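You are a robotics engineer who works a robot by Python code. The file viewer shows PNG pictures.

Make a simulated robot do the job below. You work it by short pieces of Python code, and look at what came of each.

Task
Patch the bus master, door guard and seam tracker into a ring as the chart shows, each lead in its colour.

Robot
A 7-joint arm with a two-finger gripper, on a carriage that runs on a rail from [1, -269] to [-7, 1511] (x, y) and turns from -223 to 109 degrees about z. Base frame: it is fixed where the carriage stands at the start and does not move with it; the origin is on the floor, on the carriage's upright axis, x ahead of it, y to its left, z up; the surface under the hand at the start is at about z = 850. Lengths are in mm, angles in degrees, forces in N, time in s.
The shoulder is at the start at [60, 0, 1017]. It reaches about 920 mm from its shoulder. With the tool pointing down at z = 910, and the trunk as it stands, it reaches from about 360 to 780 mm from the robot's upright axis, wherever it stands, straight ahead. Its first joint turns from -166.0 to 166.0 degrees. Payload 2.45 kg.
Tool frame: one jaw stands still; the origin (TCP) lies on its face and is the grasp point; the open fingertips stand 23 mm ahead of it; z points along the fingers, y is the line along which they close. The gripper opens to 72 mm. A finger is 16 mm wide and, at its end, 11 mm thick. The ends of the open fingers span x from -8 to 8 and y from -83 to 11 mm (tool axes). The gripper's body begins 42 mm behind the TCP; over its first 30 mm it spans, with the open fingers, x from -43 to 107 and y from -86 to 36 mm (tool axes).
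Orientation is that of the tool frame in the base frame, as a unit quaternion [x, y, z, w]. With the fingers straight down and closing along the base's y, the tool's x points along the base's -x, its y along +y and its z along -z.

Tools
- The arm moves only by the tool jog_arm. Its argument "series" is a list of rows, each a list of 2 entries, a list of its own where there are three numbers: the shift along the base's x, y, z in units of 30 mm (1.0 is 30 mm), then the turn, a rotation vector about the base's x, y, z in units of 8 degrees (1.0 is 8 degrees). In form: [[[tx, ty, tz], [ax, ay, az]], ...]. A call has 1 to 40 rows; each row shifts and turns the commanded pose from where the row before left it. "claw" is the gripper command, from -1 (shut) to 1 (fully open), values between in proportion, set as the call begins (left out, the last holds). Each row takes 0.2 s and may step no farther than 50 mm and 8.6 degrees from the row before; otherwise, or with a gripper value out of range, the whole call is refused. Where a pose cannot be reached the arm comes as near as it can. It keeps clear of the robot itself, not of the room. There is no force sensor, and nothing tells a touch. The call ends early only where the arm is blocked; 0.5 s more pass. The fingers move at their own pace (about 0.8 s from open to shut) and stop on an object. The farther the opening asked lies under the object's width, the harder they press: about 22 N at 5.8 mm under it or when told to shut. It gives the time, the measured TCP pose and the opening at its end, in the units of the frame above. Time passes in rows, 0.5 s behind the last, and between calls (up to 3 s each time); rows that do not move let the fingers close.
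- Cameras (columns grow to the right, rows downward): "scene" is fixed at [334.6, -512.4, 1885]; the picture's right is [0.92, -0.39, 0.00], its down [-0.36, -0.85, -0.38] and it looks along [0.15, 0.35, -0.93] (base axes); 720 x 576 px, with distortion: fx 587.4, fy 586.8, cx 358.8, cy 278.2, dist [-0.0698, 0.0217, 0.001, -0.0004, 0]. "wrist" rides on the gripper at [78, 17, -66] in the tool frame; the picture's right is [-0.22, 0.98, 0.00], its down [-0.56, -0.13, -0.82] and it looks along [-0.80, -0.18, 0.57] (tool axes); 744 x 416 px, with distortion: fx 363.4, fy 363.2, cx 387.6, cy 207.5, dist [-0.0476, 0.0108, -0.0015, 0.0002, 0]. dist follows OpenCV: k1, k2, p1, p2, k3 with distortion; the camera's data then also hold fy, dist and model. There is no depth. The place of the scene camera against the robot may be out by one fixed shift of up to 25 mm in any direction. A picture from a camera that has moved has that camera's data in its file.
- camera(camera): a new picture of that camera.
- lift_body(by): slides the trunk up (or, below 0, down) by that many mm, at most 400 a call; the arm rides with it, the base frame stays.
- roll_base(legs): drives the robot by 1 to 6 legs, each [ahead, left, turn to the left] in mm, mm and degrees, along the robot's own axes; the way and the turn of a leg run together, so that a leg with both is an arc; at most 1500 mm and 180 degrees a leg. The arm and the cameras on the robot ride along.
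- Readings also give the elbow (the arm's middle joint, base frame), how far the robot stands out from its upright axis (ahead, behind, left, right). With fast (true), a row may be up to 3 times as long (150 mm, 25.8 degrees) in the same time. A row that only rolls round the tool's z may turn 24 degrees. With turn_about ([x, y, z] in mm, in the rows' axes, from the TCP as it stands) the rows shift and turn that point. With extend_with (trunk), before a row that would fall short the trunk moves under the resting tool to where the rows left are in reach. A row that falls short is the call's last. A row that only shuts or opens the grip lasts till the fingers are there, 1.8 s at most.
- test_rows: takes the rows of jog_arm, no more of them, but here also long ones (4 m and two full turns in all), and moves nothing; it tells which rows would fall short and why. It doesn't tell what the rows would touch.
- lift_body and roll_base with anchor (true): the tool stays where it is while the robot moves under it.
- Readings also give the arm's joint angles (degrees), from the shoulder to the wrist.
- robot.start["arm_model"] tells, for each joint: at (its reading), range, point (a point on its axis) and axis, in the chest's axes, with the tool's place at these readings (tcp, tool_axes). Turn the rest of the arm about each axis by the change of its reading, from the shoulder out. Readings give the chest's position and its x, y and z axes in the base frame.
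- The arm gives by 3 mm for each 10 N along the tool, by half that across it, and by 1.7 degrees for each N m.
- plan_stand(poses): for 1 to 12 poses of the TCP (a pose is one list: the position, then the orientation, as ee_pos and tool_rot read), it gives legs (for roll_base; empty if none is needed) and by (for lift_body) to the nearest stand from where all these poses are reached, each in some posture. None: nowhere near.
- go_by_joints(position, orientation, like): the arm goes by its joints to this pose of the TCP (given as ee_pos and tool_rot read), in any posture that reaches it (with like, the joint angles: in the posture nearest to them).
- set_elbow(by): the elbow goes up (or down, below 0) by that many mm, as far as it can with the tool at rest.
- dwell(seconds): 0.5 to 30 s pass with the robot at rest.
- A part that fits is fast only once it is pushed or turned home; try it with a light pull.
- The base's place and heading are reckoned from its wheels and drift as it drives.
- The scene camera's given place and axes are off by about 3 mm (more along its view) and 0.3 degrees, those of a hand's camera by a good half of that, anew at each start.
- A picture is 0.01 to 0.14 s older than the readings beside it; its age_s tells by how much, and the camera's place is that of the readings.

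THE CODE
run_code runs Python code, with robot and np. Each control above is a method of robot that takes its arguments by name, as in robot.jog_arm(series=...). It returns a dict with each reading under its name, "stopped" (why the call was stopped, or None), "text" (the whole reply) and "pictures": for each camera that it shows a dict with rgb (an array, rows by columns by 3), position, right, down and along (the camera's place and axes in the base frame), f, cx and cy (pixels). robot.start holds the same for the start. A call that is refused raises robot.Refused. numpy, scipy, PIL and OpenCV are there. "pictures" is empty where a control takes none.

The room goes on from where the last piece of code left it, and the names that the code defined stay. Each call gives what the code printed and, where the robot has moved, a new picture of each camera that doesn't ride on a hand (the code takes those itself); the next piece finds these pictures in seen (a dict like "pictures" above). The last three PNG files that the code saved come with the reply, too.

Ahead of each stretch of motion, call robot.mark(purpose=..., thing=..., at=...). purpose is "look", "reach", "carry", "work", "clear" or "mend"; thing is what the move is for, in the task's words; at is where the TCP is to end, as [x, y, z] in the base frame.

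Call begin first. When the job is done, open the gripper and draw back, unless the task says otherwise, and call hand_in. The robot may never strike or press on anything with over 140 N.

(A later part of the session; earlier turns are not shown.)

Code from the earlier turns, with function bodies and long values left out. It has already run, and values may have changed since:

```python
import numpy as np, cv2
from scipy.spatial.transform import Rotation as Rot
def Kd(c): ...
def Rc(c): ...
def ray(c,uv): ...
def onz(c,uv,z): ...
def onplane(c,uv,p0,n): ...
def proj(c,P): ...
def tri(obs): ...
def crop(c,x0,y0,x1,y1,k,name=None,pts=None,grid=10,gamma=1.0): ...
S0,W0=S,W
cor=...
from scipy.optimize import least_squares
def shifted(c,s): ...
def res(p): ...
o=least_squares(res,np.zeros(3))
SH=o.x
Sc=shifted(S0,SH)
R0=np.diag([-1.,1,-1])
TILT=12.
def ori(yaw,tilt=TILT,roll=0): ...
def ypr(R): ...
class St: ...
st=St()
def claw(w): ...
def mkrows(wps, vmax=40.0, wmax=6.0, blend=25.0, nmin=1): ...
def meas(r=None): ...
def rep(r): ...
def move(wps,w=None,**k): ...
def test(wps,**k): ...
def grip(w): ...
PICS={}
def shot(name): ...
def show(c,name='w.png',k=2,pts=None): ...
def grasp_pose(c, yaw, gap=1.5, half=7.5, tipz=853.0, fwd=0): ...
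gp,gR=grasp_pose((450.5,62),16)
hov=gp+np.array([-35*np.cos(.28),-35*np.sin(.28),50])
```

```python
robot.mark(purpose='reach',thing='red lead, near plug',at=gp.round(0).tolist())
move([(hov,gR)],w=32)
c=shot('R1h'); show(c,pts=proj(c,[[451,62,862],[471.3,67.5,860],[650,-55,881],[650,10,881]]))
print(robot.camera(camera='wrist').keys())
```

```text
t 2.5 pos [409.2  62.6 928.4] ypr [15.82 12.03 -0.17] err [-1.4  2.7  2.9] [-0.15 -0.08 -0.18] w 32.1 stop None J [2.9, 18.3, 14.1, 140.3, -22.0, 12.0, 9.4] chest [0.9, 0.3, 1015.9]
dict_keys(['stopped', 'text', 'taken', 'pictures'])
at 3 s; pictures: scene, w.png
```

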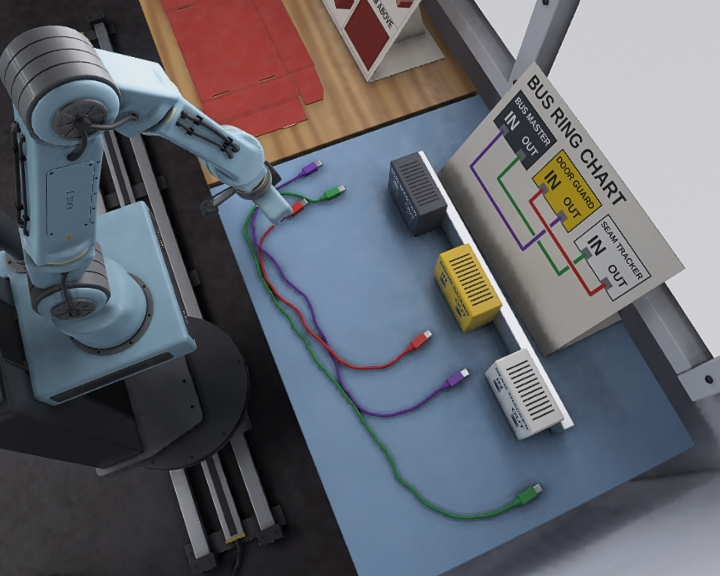

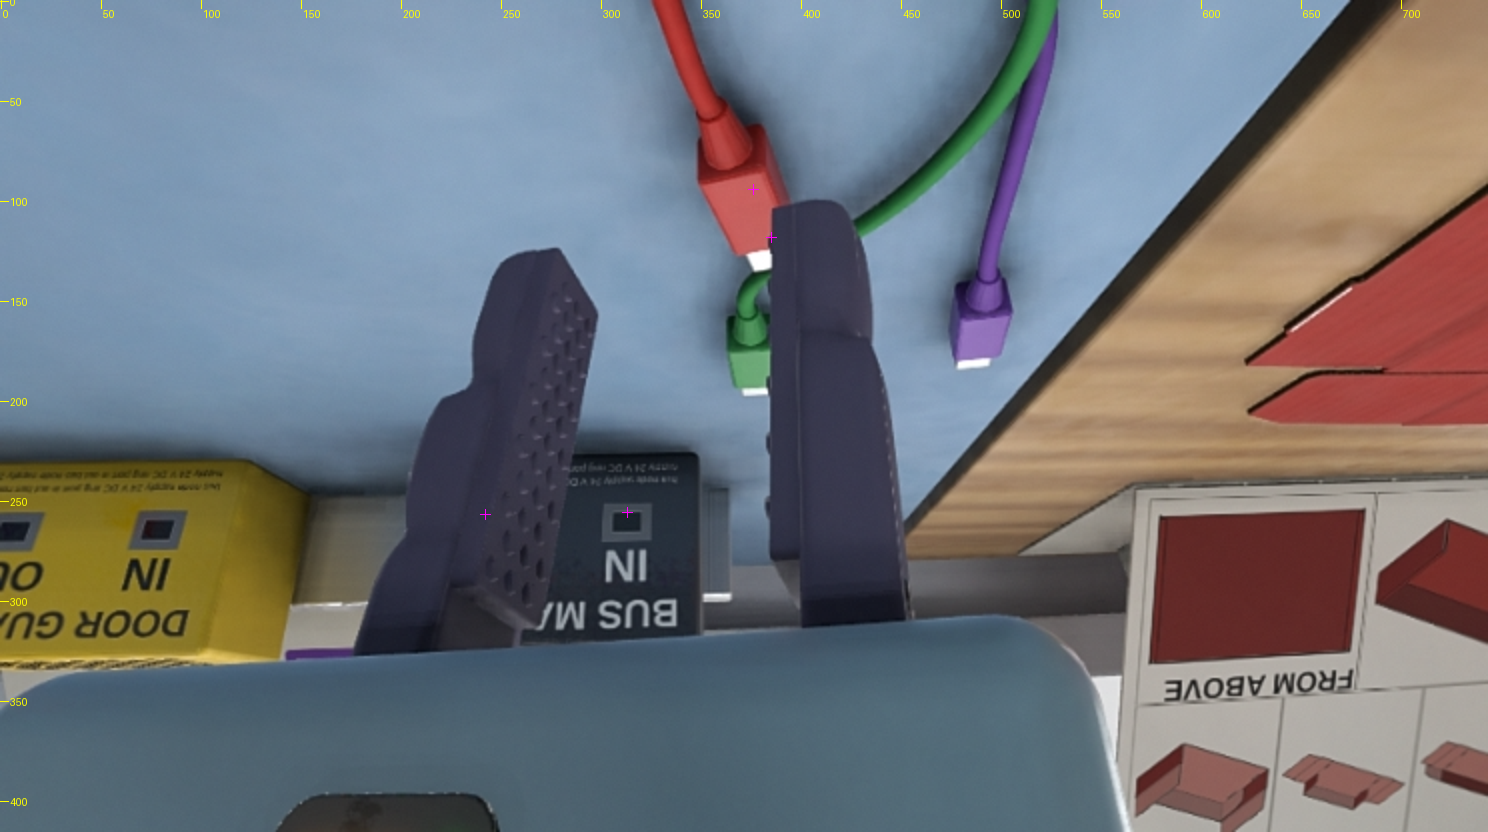

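```python
W0['tp'],W0['tR']=meas(robot.start)
for x in (W0,c):
    print((x['tR'].T@(x['position']-x['tp'])).round(2),(x['tR'].T@Rc(x)).round(4).tolist())
print(st.last['text'])
print(robot.camera(camera='wrist')['text'])
crop(c,330,35,520,205,8,'a.png');crop(c,0,220,160,340,9,'b.png');crop(c,260,215,380,325,10,'c.png',gamma=.7)
```

```text
[ 79.13  19.   -67.14] [[-0.2186, -0.5583, -0.8004], [0.9758, -0.1252, -0.1791], [-0.0002, -0.8202, 0.5721]]
[ 77.39  16.37 -64.19] [[-0.2153, -0.5591, -0.8006], [0.9766, -0.1229, -0.1768], [0.0005, -0.8199, 0.5725]]
clock: 2.5
ee_pos: [409.2, 62.6, 928.4]
tool_rot: [-0.137, 0.985, 0.013, 0.104]
gripper_width: 32.1
joint angles: [2.9, 18.3, 14.1, 140.3, -22.0, 12.0, 9.4]
elbow: [221.5, -0.2, 1389.8]
joints allow a turn about the tool's z of: [330.0, -220.0]
trunk travel left (down, up): [-500.0, 90.0]
robot x, y, heading: [-0.2, -2.9, 0.2]
stands out: [445.0, 228.0, 1721.0, 480.0]
chest position: [0.9, 0.3, 1015.9]
chest axes: [[1.0, 0.0, 0.0], [0.0, 1.0, 0.0001], [0.0, -0.0001, 1.0]]
taken
at 3 s; pictures: a.png, b.png, c.png
```

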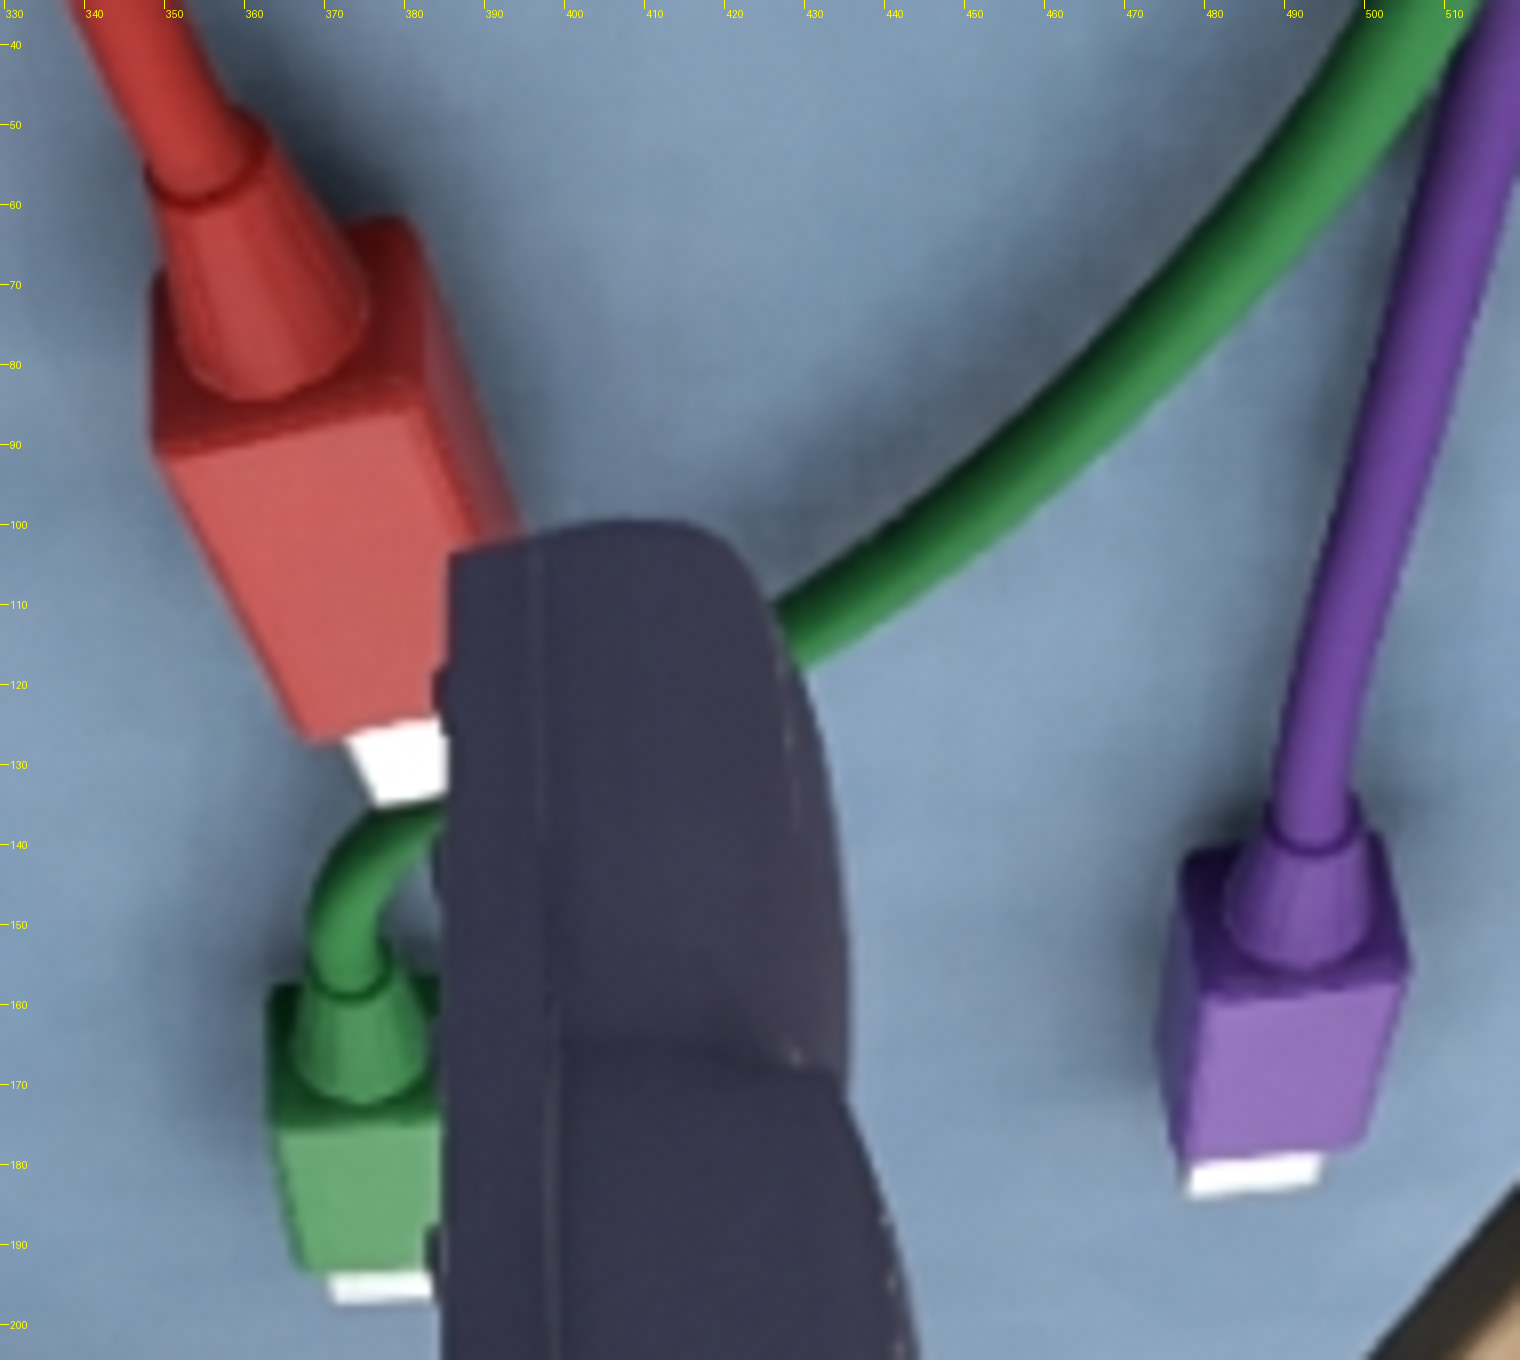

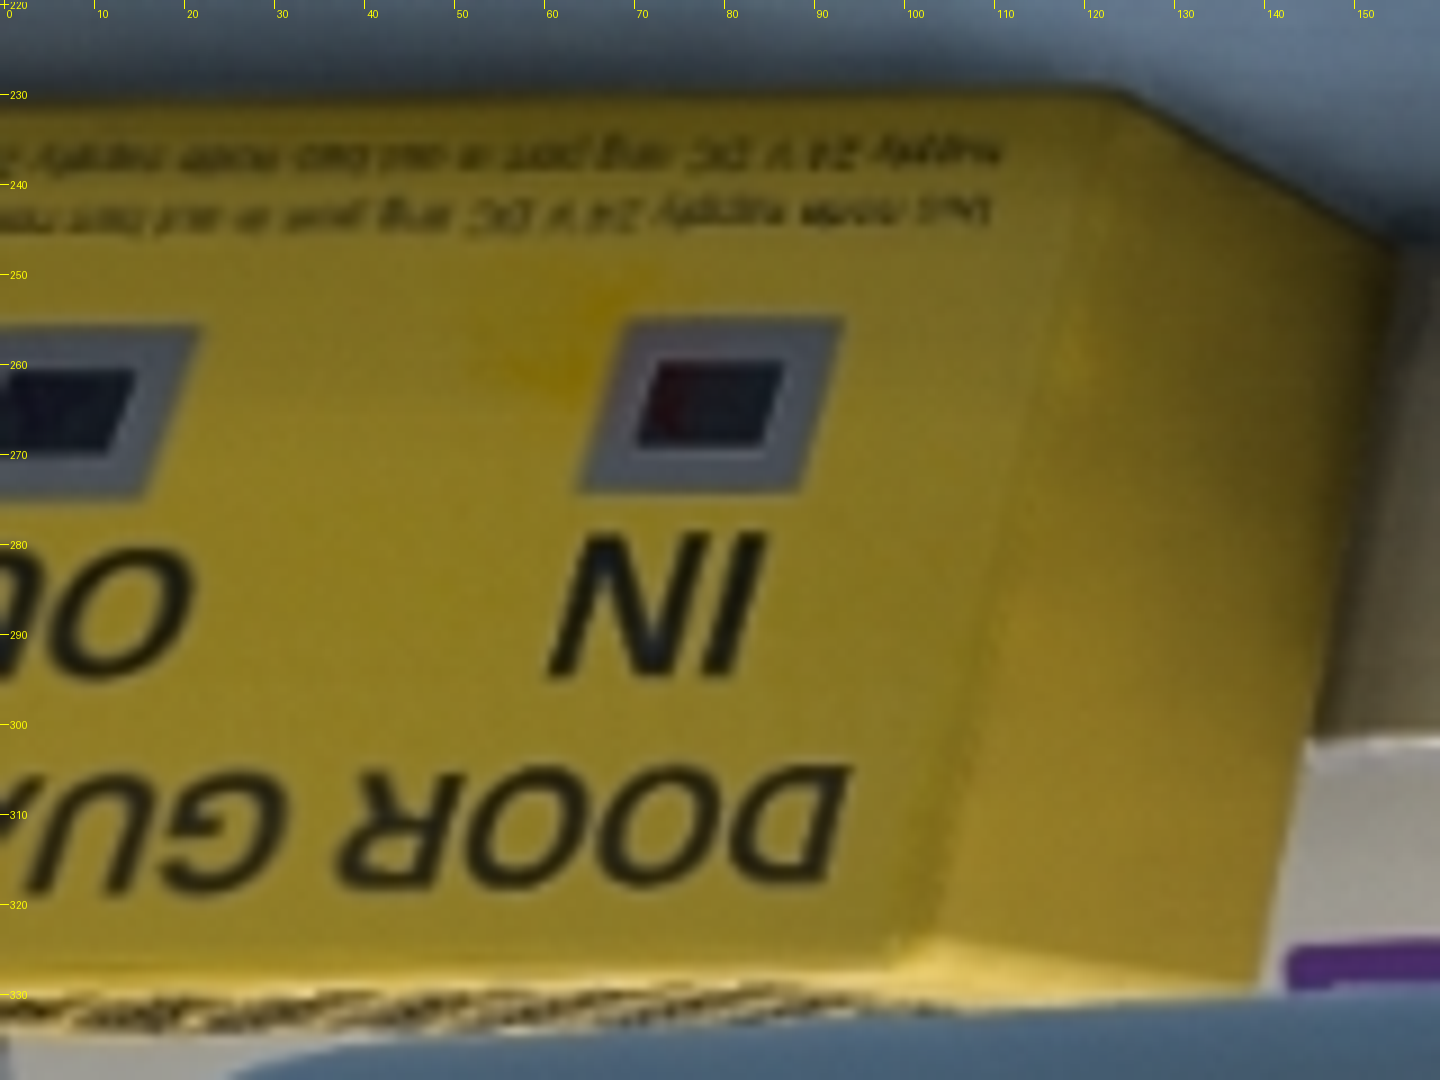

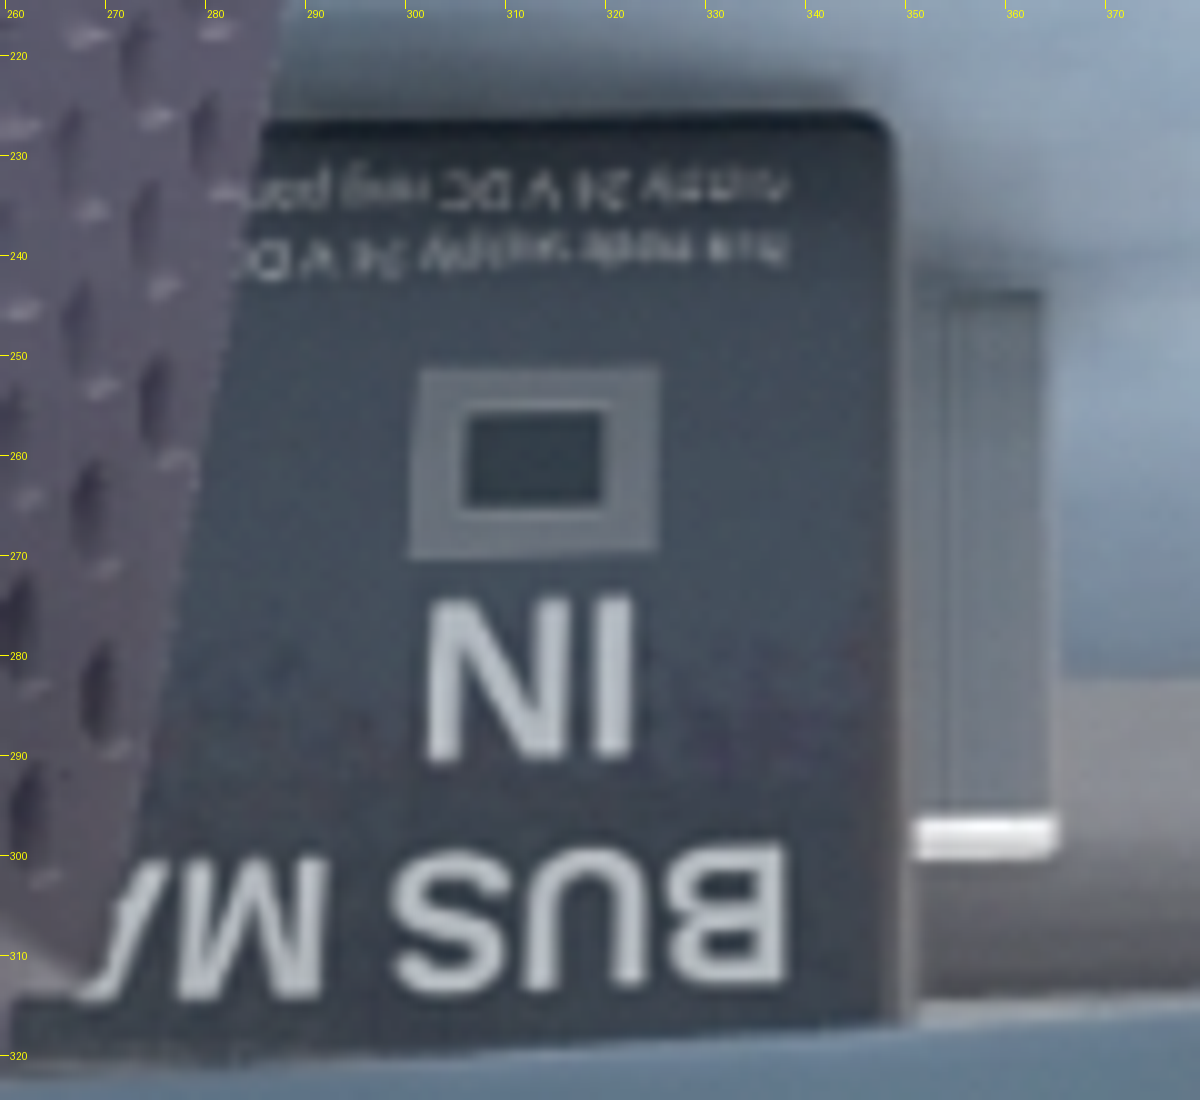

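```python
AM=robot.start['arm_model']
def fk(r):
    q=np.array(r['joint angles'])-AM['at']; p=np.array(AM['tcp']); R=np.array(AM['tool_axes']).T
    for i in range(6,-1,-1):
        a=np.array(AM['axis'][i]);M=Rot.from_rotvec(a/np.linalg.norm(a)*q[i],degrees=True).as_matrix();o=np.array(AM['point'][i])
        p=o+M@(p-o);R=M@R
    C=np.array(r['chest axes']).T
    return np.array(r['chest position'])+C@p,C@R
CR=Rc(W0); CR=R0.T@CR; CP=np.array([78.,17,-66])
def camtool(x):
    R=Rc(x)@CR.T; return x['position']-R@CP,R
for x,r in ((W0,robot.start),(c,st.last)):
    a,A=camtool(x);b,B=fk(r);print('cam',a.round(2),ypr(A),'fk',b.round(2),ypr(B),'read',r['ee_pos'],ypr(meas(r)[1]))
print('cmd',st.p)
c2=robot.camera(camera='wrist')['pictures']['wrist'];print(c2['position'],c['position'])
crop(W0,200,105,290,160,14,'a.png');crop(W0,395,0,500,45,12,'b.png')
print('Gin',tri([(W0,(254.5,130.5)),(c,(78.3,264.5))]),'Gout',tri([(W0,(218,138)),(c,(5.5,265.3))]))
```

```text
cam [ 396.7   61.8 1227.7] [-0. -0.  0.] fk [ 398.06   61.56 1226.98] [-0.02  0.07  0.03] read [397.7, 59.8, 1226.4] [-0.   -0.11  0.  ]
cam [410.36  62.51 926.91] [16.   12.11 -0.24] fk [410.56  61.28 926.48] [15.96 12.11 -0.22] read [409.2, 62.6, 928.4] [15.82 12.03 -0.17]
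cmd [410.55460929  59.88132819 925.49739482]
[319.   54.2 975. ] [319.   54.2 975. ]
Gin (array([ 644.25043923, -198.90196095,  887.43223999]), [0.69, 0.69]) Gout (array([ 645.41074242, -263.19232977,  887.06741285]), [0.08, 0.08])
at 3 s; pictures: a.png, b.png
```

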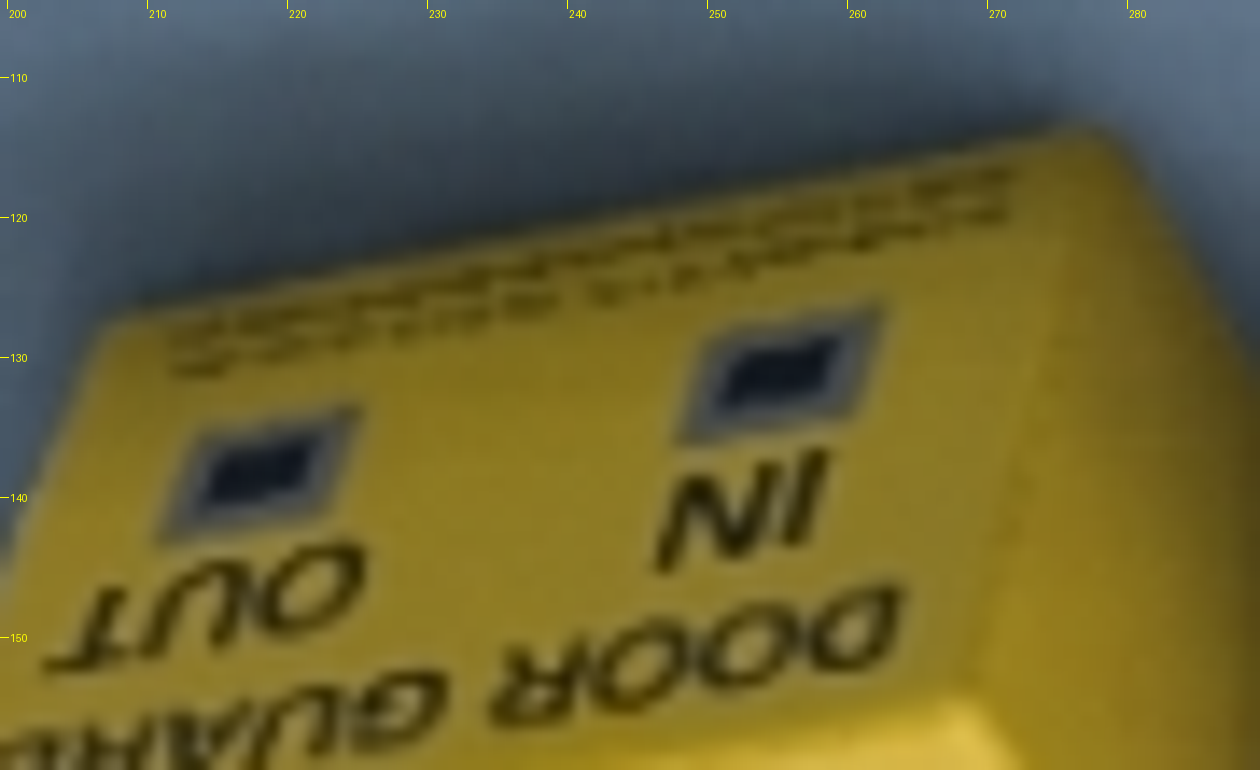

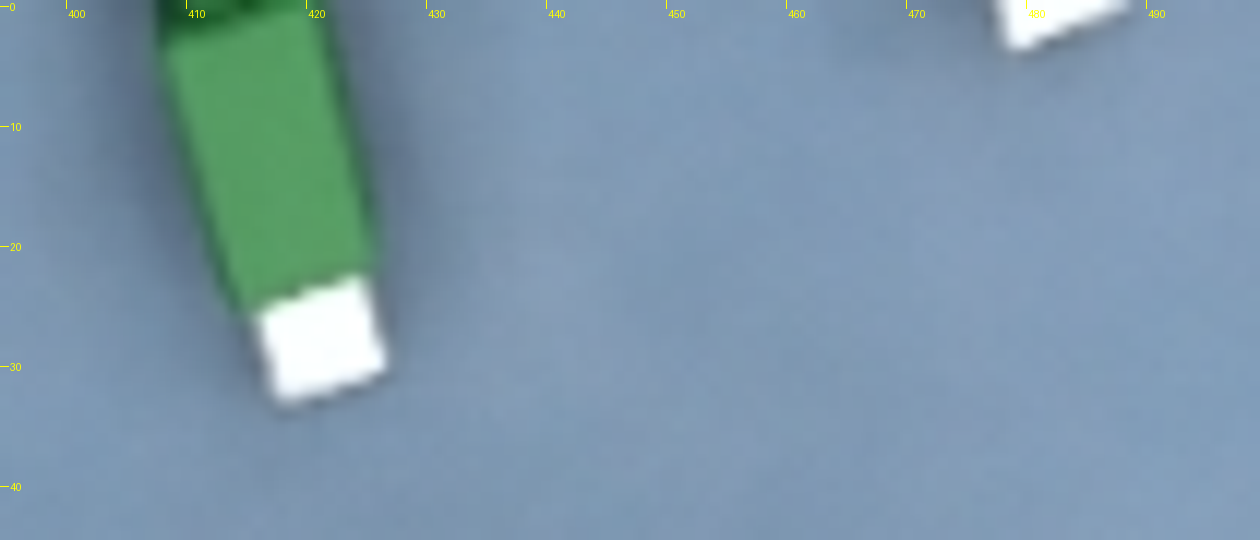

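```python
st.p=st.p+np.array([396.7,61.8,1227.7])-np.array(robot.start['ee_pos']); st.R=ori(16,12.11)
C1=c
for k,(a,b) in {'Gin':((255.1,131.1),(78.4,264.5)),'Gout_c1':((225.5,133.3),(22,255.8)),'Gout_c2':((222.6,141),(15.5,275)),'G1 metal fl':((417.5,33.3),(371,197.3)),'G1 body fl':((414,26),(367,193.7)),'G1 body rl':((408,3.5),(363.5,175.7)),'P1 metal fl':((478.8,3.8),(478,184)),'Gbot_l':((277.5,113.5),(123,229.5)),'Mbot_l':((413.5,88),(347.5,225.5)),'Gtop_l':((268.5,154.5),(100,326))}.items():
    print(k,*[np.round(x,1) for x in tri([(W0,a),(C1,b)])])
for z in (864,866,868,870):
    print(z,[onz(C1,uv,z).round(1).tolist() for uv in [(349,91.5),(381.5,84.5),(368,127.5)]],[onz(C1,uv,z).round(1).tolist() for uv in [(479.5,159.5),(505.5,156.5),(477.5,179.5),(499.5,177.5)]])
for z in (852,854,856,858):
    print(z,[onz(C1,uv,z).round(1).tolist() for uv in [(348.5,68.5),(381,61),(477.5,141),(501.5,138)]])
print(proj(C1,[camtool(C1)[0]+camtool(C1)[1]@np.array(v) for v in [(8,0,23),(-8,0,23),(8,11,23),(8,-32.1,23),(-8,-32.1,23),(8,0,0)]]))
crop(C1,215,85,455,325,6,'a.png',gamma=.6)
```

```text
Gin [ 645.6 -199.2  887.1] [0.2 0.2]
Gout_c1 [ 646.5 -253.   878.1] [0.4 0.4]
Gout_c2 [ 645.8 -252.3  895.9] [0.4 0.4]
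G1 metal fl [561.4  62.1 862.9] [0. 0.]
G1 body fl [550.   59.3 865.3] [0.3 0.3]
G1 body rl [521.7  56.8 866.2] [0.4 0.4]
P1 metal fl [541.1 136.8 862.9] [0.3 0.3]
Gbot_l [ 647.3 -169.1  853.5] [0.7 0.7]
Mbot_l [648.1  42.5 852.3] [0.8 0.8]
Gtop_l [ 646.9 -167.1  940.6] [0.3 0.3]
864 [[446.9, 49.8, 864.0], [442.3, 64.0, 864.0], [473.8, 58.6, 864.0]] [[506.0, 126.8, 864.0], [502.5, 141.9, 864.0], [532.2, 133.4, 864.0], [529.5, 147.8, 864.0]]
866 [[444.6, 49.9, 866.0], [440.1, 63.9, 866.0], [471.0, 58.6, 866.0]] [[502.6, 125.5, 866.0], [499.1, 140.3, 866.0], [528.4, 131.9, 866.0], [525.7, 146.1, 866.0]]
868 [[442.3, 50.0, 868.0], [437.8, 63.7, 868.0], [468.2, 58.5, 868.0]] [[499.2, 124.2, 868.0], [495.8, 138.8, 868.0], [524.5, 130.5, 868.0], [521.9, 144.4, 868.0]]
870 [[440.0, 50.0, 870.0], [435.6, 63.5, 870.0], [465.4, 58.4, 870.0]] [[495.8, 122.9, 870.0], [492.5, 137.2, 870.0], [520.7, 129.1, 870.0], [518.2, 142.7, 870.0]]
852 [[445.5, 49.6, 852.0], [440.7, 64.1, 852.0], [504.0, 126.7, 852.0], [500.6, 140.8, 852.0]]
854 [[443.4, 49.7, 854.0], [438.7, 64.0, 854.0], [501.0, 125.5, 854.0], [497.6, 139.4, 854.0]]
856 [[441.3, 49.7, 856.0], [436.7, 63.8, 856.0], [498.0, 124.4, 856.0], [494.7, 138.0, 856.0]]
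858 [[439.3, 49.8, 858.0], [434.7, 63.7, 858.0], [494.9, 123.2, 858.0], [491.7, 136.6, 858.0]]
[[383.42215455 103.56954779]
 [394.18131709 140.68849218]
 [419.30638503  97.13190717]
 [285.90379785 121.4997945 ]
 [305.62346421 155.10056793]
 [382.81719299 159.75774647]]
at 3 s; pictures: a.png
```

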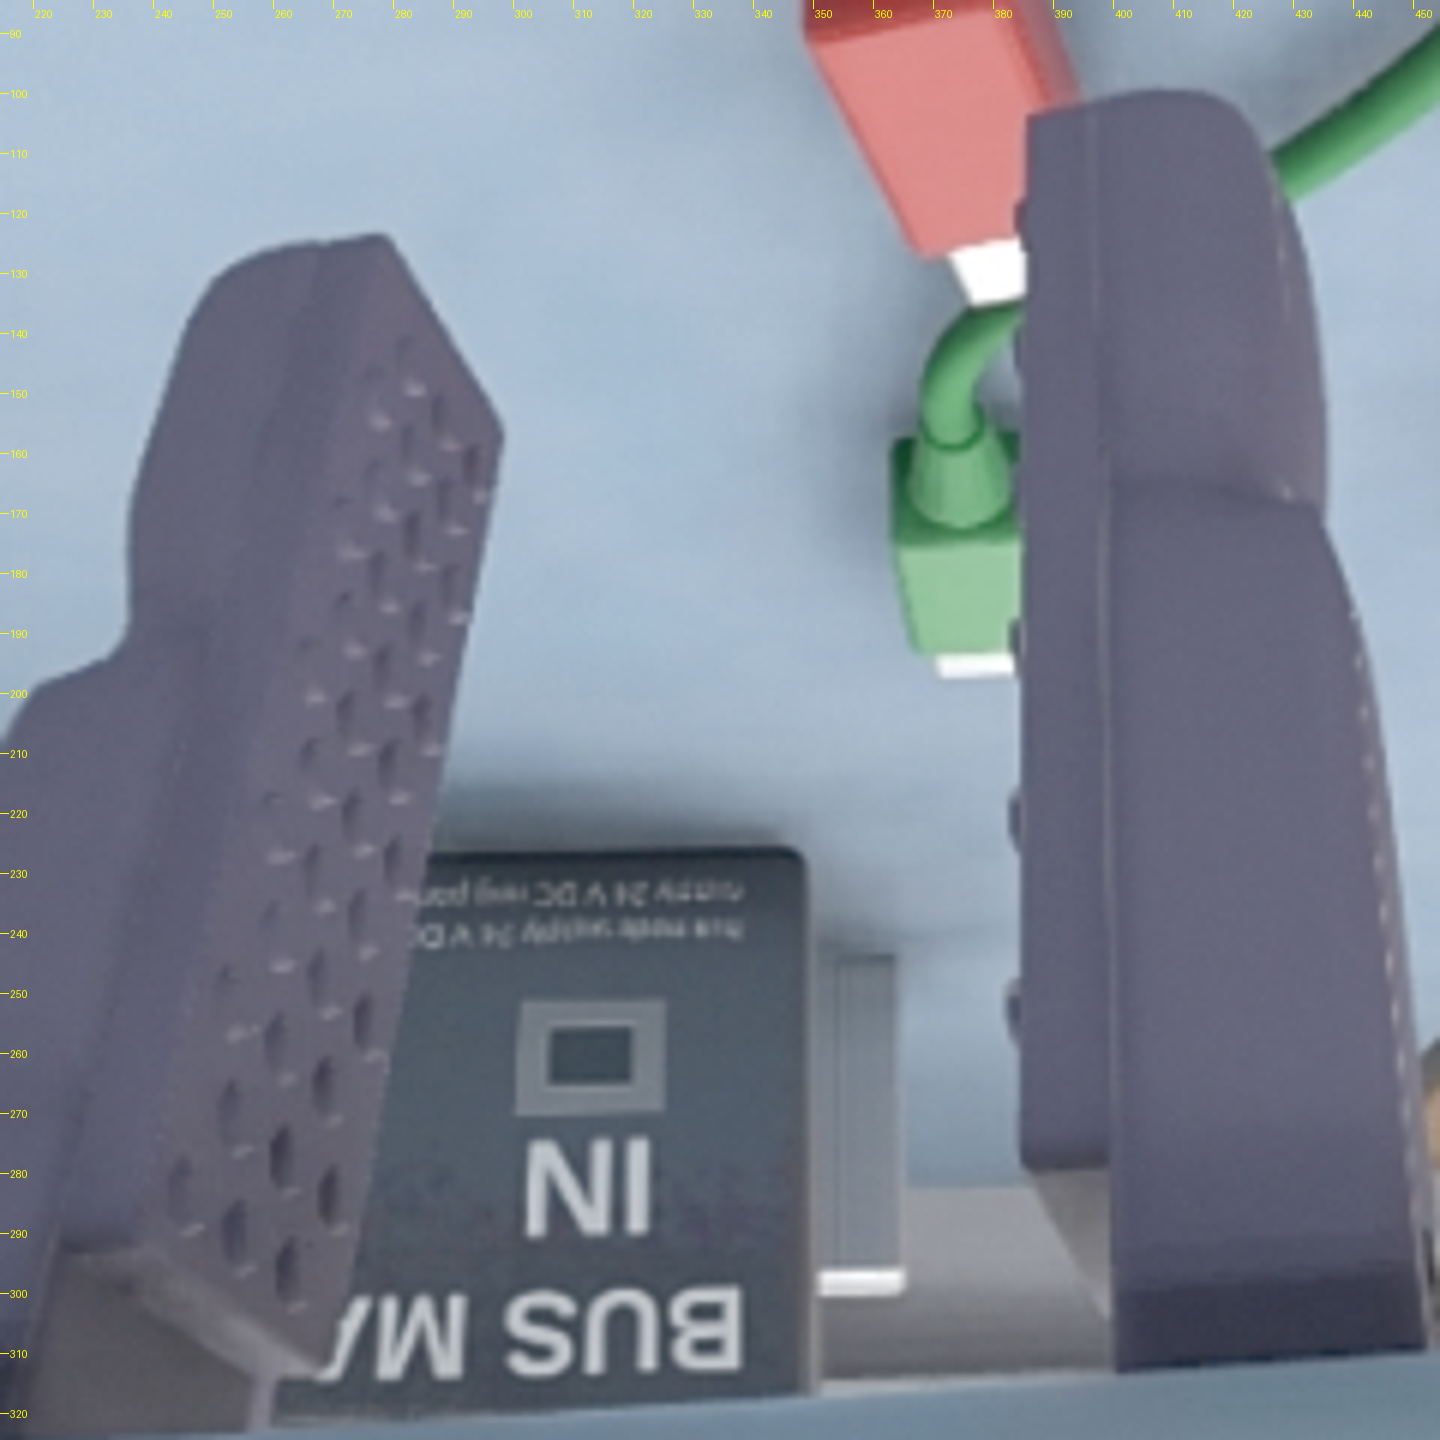

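```python
TZ=852.5
def rep(r):
    st.last=r; p,R=meas(r); f,F=fk(r)
    print('t',r['clock'],'cmd',st.p.round(1),ypr(st.R),'read',p,'fk',f.round(1),ypr(F),'w',r['gripper_width'],'stop',r['stopped'],'J',r['joint angles'],'chest z',r['chest position'][2])
def shot(name):
    x=robot.camera(camera='wrist')['pictures']['wrist']; x['tp'],x['tR']=camtool(x); x['cmd']=(st.p.copy(),st.R.copy()); PICS[name]=x
    print(name,'camtool',x['tp'].round(2),ypr(x['tR']),'minus cmd',(x['tp']-st.p).round(2)); return x
for x in (W0,C1): x['tp'],x['tR']=camtool(x)
gp,gR=grasp_pose((456.0,61.1),18,gap=1.8,tipz=855.2,fwd=-1)
robot.mark(purpose='reach',thing='red lead, near plug',at=gp.round(0).tolist())
move([(gp+[-4,-1,20],gR),(gp,gR)],vmax=22,blend=12)
c=shot('R1g'); show(c)
```

```text
t 4.1 cmd [448.4  68.4 877.7] [18. 12.  0.] read [449.9  68.1 877. ] fk [450.3  67.9 876.8] [17.72 11.99 -0.19] w 32.1 stop None J [-3.0, 28.8, 7.4, 134.7, -23.7, 6.0, 11.8] chest z 1015.9
R1g camtool [448.83  67.35 877.44] [17.8  12.07 -0.26] minus cmd [ 0.44 -1.06 -0.25]
at 4 s; pictures: scene, w.png
```

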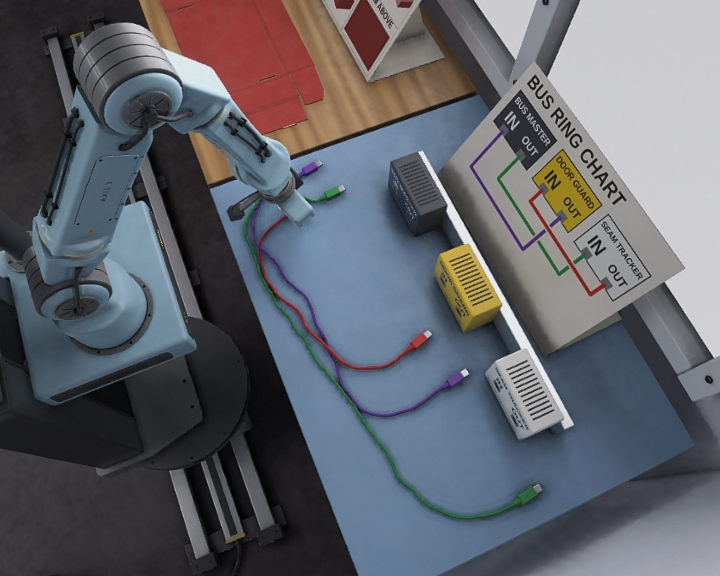

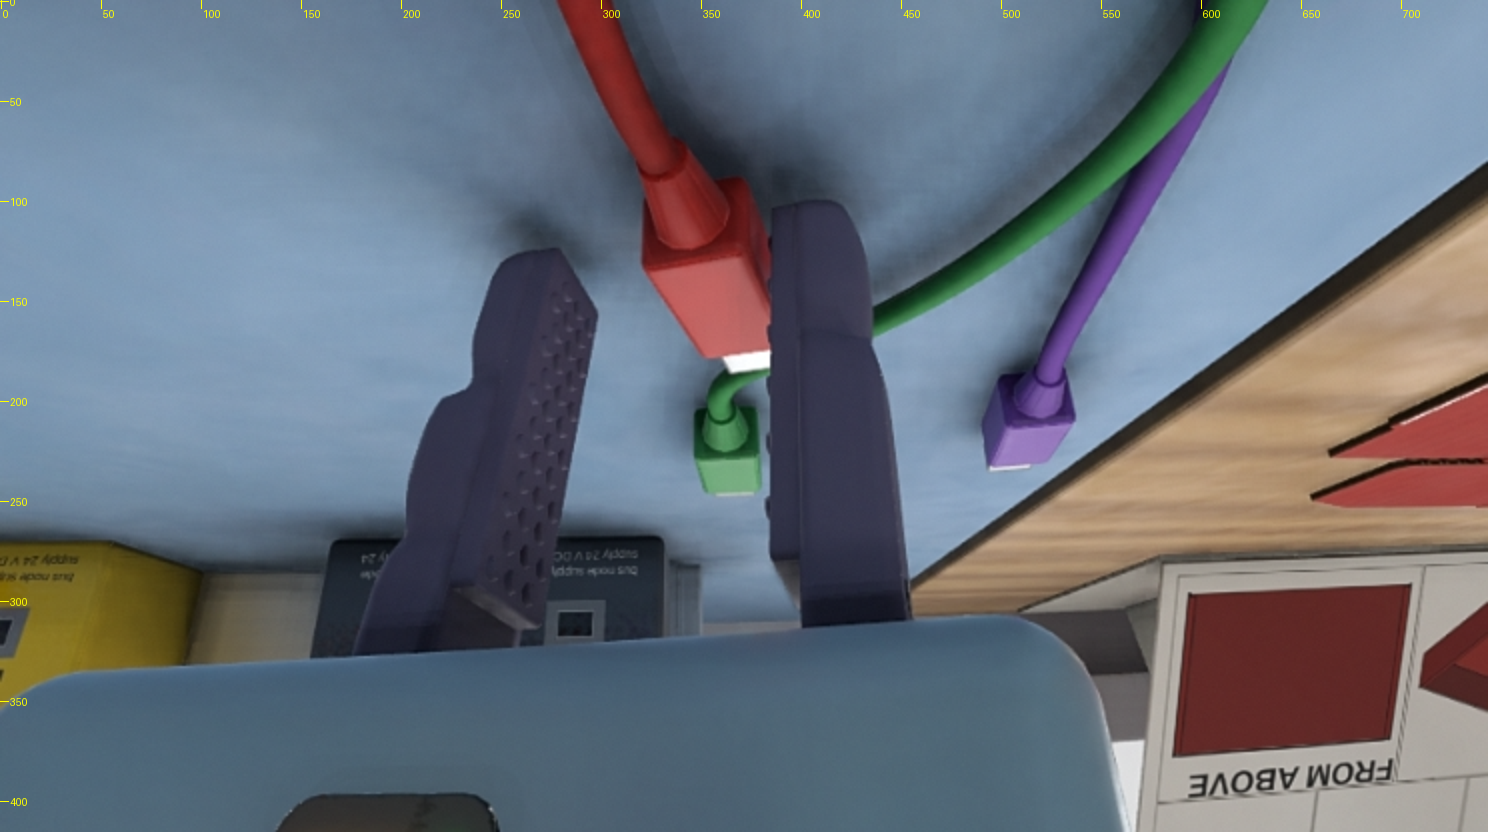

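```python
C2=c
crop(c,300,55,400,260,7,'a.png',gamma=.8)
```

```text
at 4 s; pictures: a.png
```

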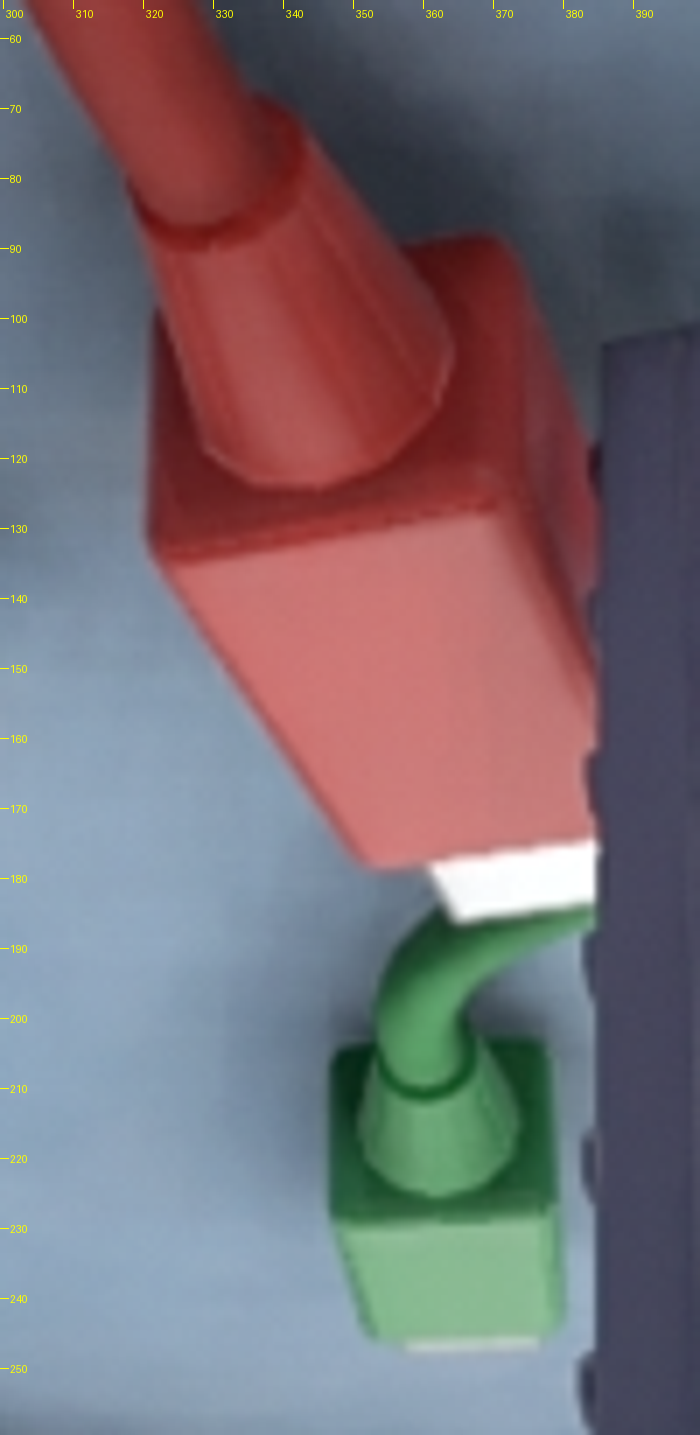

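```python
for k,(a,b) in {'top rear R':((348.7,91.3),(321,134.5)),'top rear L':((382.5,84),(372,126)),'top front R':((368,127.5),(351.5,179)),'metal front R':((376.5,135.3),(364.5,186.3)),'bot rear L':((381,61),(372,87.5)),'boot end top':((353.5,60),(328,89)),'G top rear R':((363.3,175.7),(346.7,229.7)),'G top front R':((367,193.7),(352,246.3)),'G metal':((371,197.3),(357.5,247.5)),'Min':((312.8,260.7),(287,311))}.items():
    P,e=tri([(C1,a),(C2,b)]); print(k,P.round(1),e,(C2['tR'].T@(P-C2['tp'])).round(1))
```

```text
top rear R [440.4  49.2 869.1] [0.76, 0.76] [ 15.  -14.7   5.4]
top rear L [438.6  63.1 867. ] [1.03, 1.03] [13.  -0.8  7.9]
top front R [469.3  57.6 867.1] [0.88, 0.88] [-14.  -15.5  13.7]
metal front R [480.4  62.5 864.2] [0.76, 0.76] [-25.1 -14.2  19. ]
bot rear L [441.6  63.4 851.1] [0.78, 0.78] [13.4 -1.4 24.1]
boot end top [424.6  51.7 867.5] [0.64, 0.64] [29.3 -7.5  4. ]
G top rear R [518.4  55.5 867.9] [0.78, 0.78] [-59.2 -32.5  22.6]
G top front R [544.6  58.1 867.8] [0.78, 0.78] [-84.3 -38.   28. ]
G metal [558.   61.3 864.4] [0.73, 0.73] [-97.1 -39.1  34.3]
Min [641.5  10.  888. ] [0.76, 0.76] [-164.4 -113.6   24.9]
at 4 s; pictures: none, as the robot has not moved
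```

```python
def withpose(x,p,R):
    d=dict(x); M=R@CR; d['position']=p+R@CP; d['right'],d['down'],d['along']=M.T; d['tp'],d['tR']=p,R; return d
C1['cmd']=(np.array([409.55,61.88,926.8]),ori(16,12.11)); W0['cmd']=(np.array([396.7,61.8,1227.7]),ori(0,0))
def cm(x): return withpose(x,*x['cmd'])
prs={'top rear R':((348.7,91.3),(321,134.5)),'top rear L':((382.5,84),(372,126)),'top front R':((368,127.5),(351.5,179)),'metal front R':((376.5,135.3),(364.5,186.3)),'bot rear L':((381,61),(372,87.5)),'boot end top':((353.5,60),(328,89)),'G top rear R':((363.3,175.7),(346.7,229.7)),'G top front R':((367,193.7),(352,246.3)),'G metal':((371,197.3),(357.5,247.5)),'Min':((312.8,260.7),(287,311))}
for k,(a,b) in prs.items():
    P,e=tri([(cm(C1),a),(cm(C2),b)]); print(k,P.round(1),e,(st.R.T@(P-st.p)).round(1))
for k,(a,b) in {'Gin':((255.1,131.1),(78.4,264.5)),'G1 metal fl':((417.5,33.3),(371,197.3)),'G1 body fl':((414,26),(367,193.7))}.items(): print(k,tri([(cm(W0),a),(cm(C1),b)]))
```

```text
top rear R [440.   49.5 868.9] [0.03, 0.03] [ 15.3 -15.4   5.7]
top rear L [434.   63.1 870.3] [0.3, 0.3] [16.5 -0.5  4.1]
top front R [466.7  58.  868.3] [0.07, 0.07] [-11.9 -15.6  12.2]
metal front R [476.9  62.7 865.9] [0.03, 0.03] [-22.3 -14.2  16.9]
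bot rear L [434.3  63.3 857.4] [0.06, 0.06] [18.9 -0.5 16.7]
boot end top [425.6  51.9 866. ] [0.13, 0.13] [28.6 -8.6  5.9]
G top rear R [516.2  56.  868.4] [0.1, 0.1] [-57.4 -32.8  21.7]
G top front R [542.3  58.6 868.3] [0.13, 0.13] [-82.4 -38.4  27.1]
G metal [555.5  61.8 864.9] [0.2, 0.2] [-95.  -39.4  33.2]
Min [643.1  10.3 887. ] [0.35, 0.35] [-165.5 -115.4   25.7]
Gin (array([ 646.94054263, -200.93909455,  885.12415345]), [0.18, 0.18])
G1 metal fl (array([561.98956406,  61.93675231, 861.89382836]), [0.15, 0.15])
G1 body fl (array([550.55913433,  59.06405204, 864.31856504]), [0.42, 0.42])
at 4 s; pictures: none, as the robot has not moved
```

```python
robot.mark(purpose='reach',thing='red lead, near plug',at=st.p.round(0).tolist())
grip(0)
c=shot('R1c'); crop(c,280,55,440,260,7,'a.png',gamma=.8)
```

```text
t 4.8 cmd [448.4  68.4 877.7] [18. 12.  0.] read [449.8  68.1 877.1] fk [450.4  68.8 876.9] [17.87 12.08 -0.19] w 14.7 stop None J [-3.1, 28.8, 7.4, 134.7, -23.7, 5.9, 11.8] chest z 1015.9
R1c camtool [448.75  67.34 877.58] [17.8  12.09 -0.27] minus cmd [ 0.36 -1.06 -0.12]
at 5 s; pictures: scene, a.png
```

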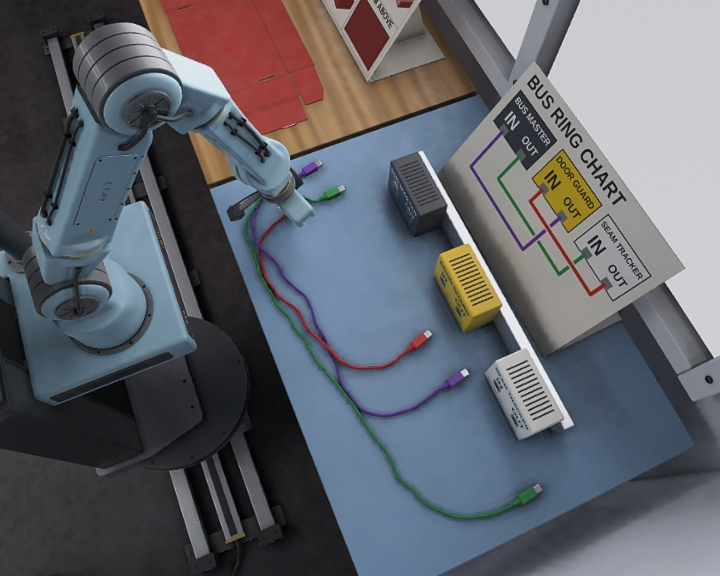

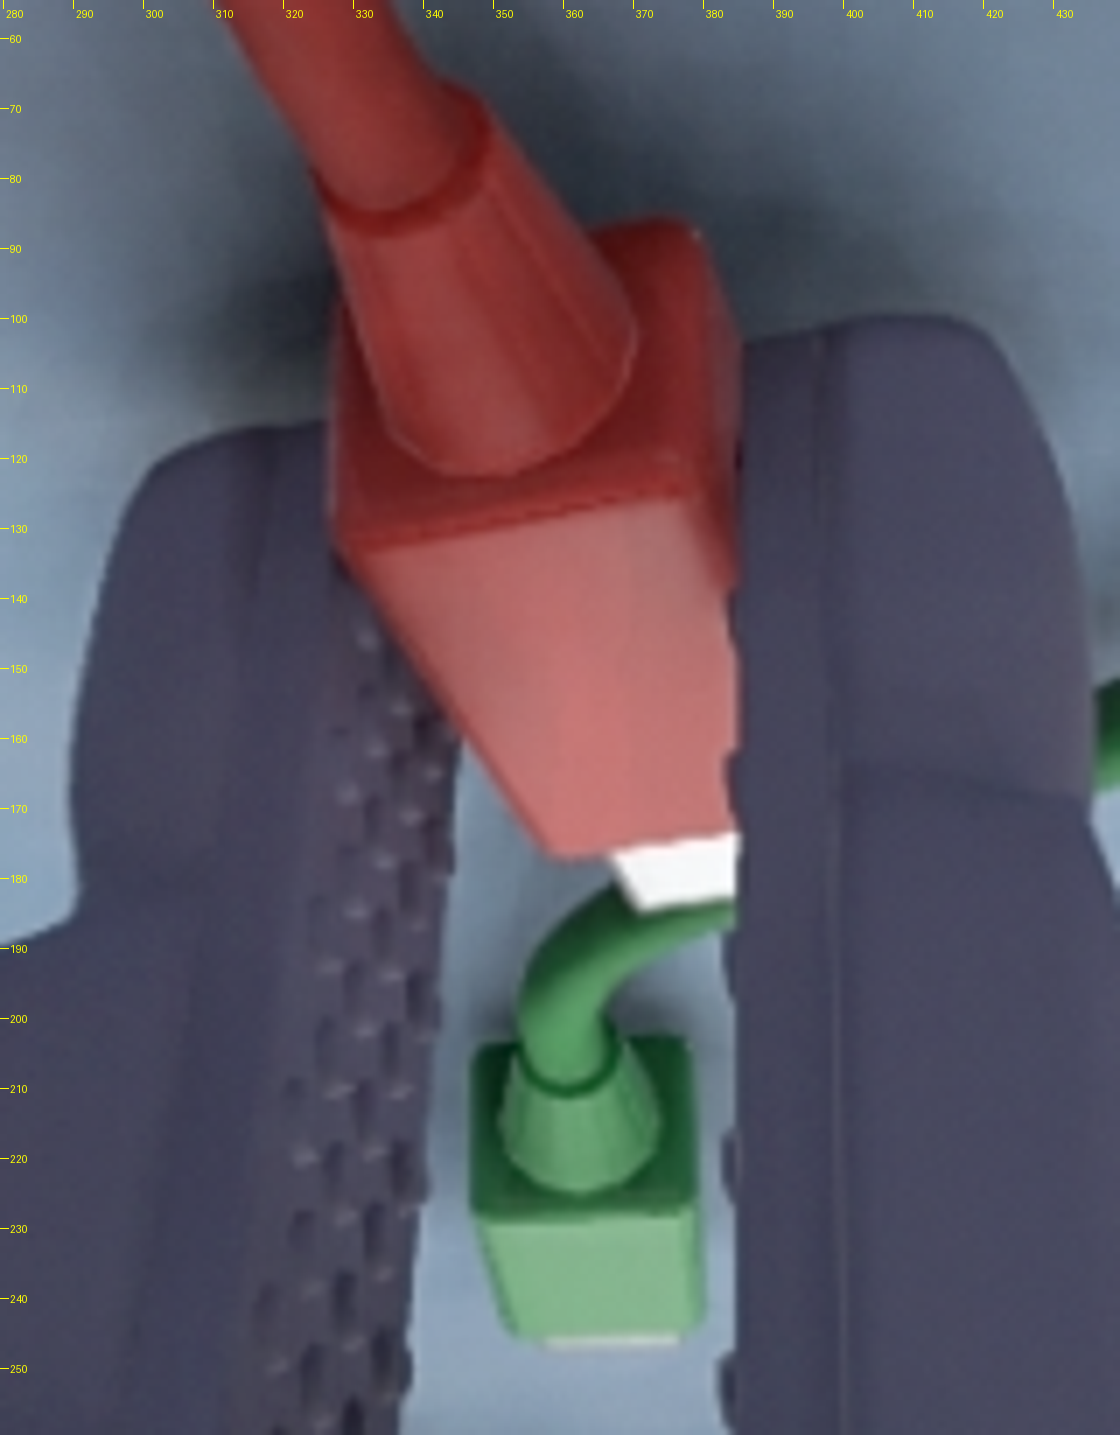

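```python
def Rz(a): return Rot.from_euler('z',a,degrees=True).as_matrix()
TIP=gR.T@(Rz(18)@np.array([31.,-7.3,-18.7])); print(TIP)
def tcp_for(tip,R,T=None): return np.array(tip,float)-R@(TIP if T is None else T)
SOCK={'Gin':np.array([646.,-200,886])}
R=ori(0.3); pre=tcp_for(SOCK['Gin']+[-28,0,0],R)
robot.mark(purpose='carry',thing='red lead to door guard IN',at=tcp_for(SOCK['Gin']+[11,0,0],R).round(0).tolist())
move([(st.p+[2,-2,30],ori(17)),(pre+[-35,15,3],R),(pre,R)],vmax=34,blend=35)
c=shot('R1p'); show(c,pts=proj(cm(c),[SOCK['Gin'],st.p+st.R@TIP]))
```

```text
[-26.434627    -7.3         24.73662255]
t 7.7 cmd [ 587.  -192.9  904.7] [ 0.3 12.   0. ] read [ 587.  -192.9  904.5] fk [ 585.8 -192.5  904.9] [ 0.25 12.   -0.07] w 14.7 stop None J [35.2, 41.0, 19.9, 100.4, -26.3, 34.9, -16.1] chest z 1016.3
R1p camtool [ 587.03 -191.66  904.95] [ 0.19 12.07  0.05] minus cmd [0.07 1.21 0.25]
at 8 s; pictures: scene, w.png
```

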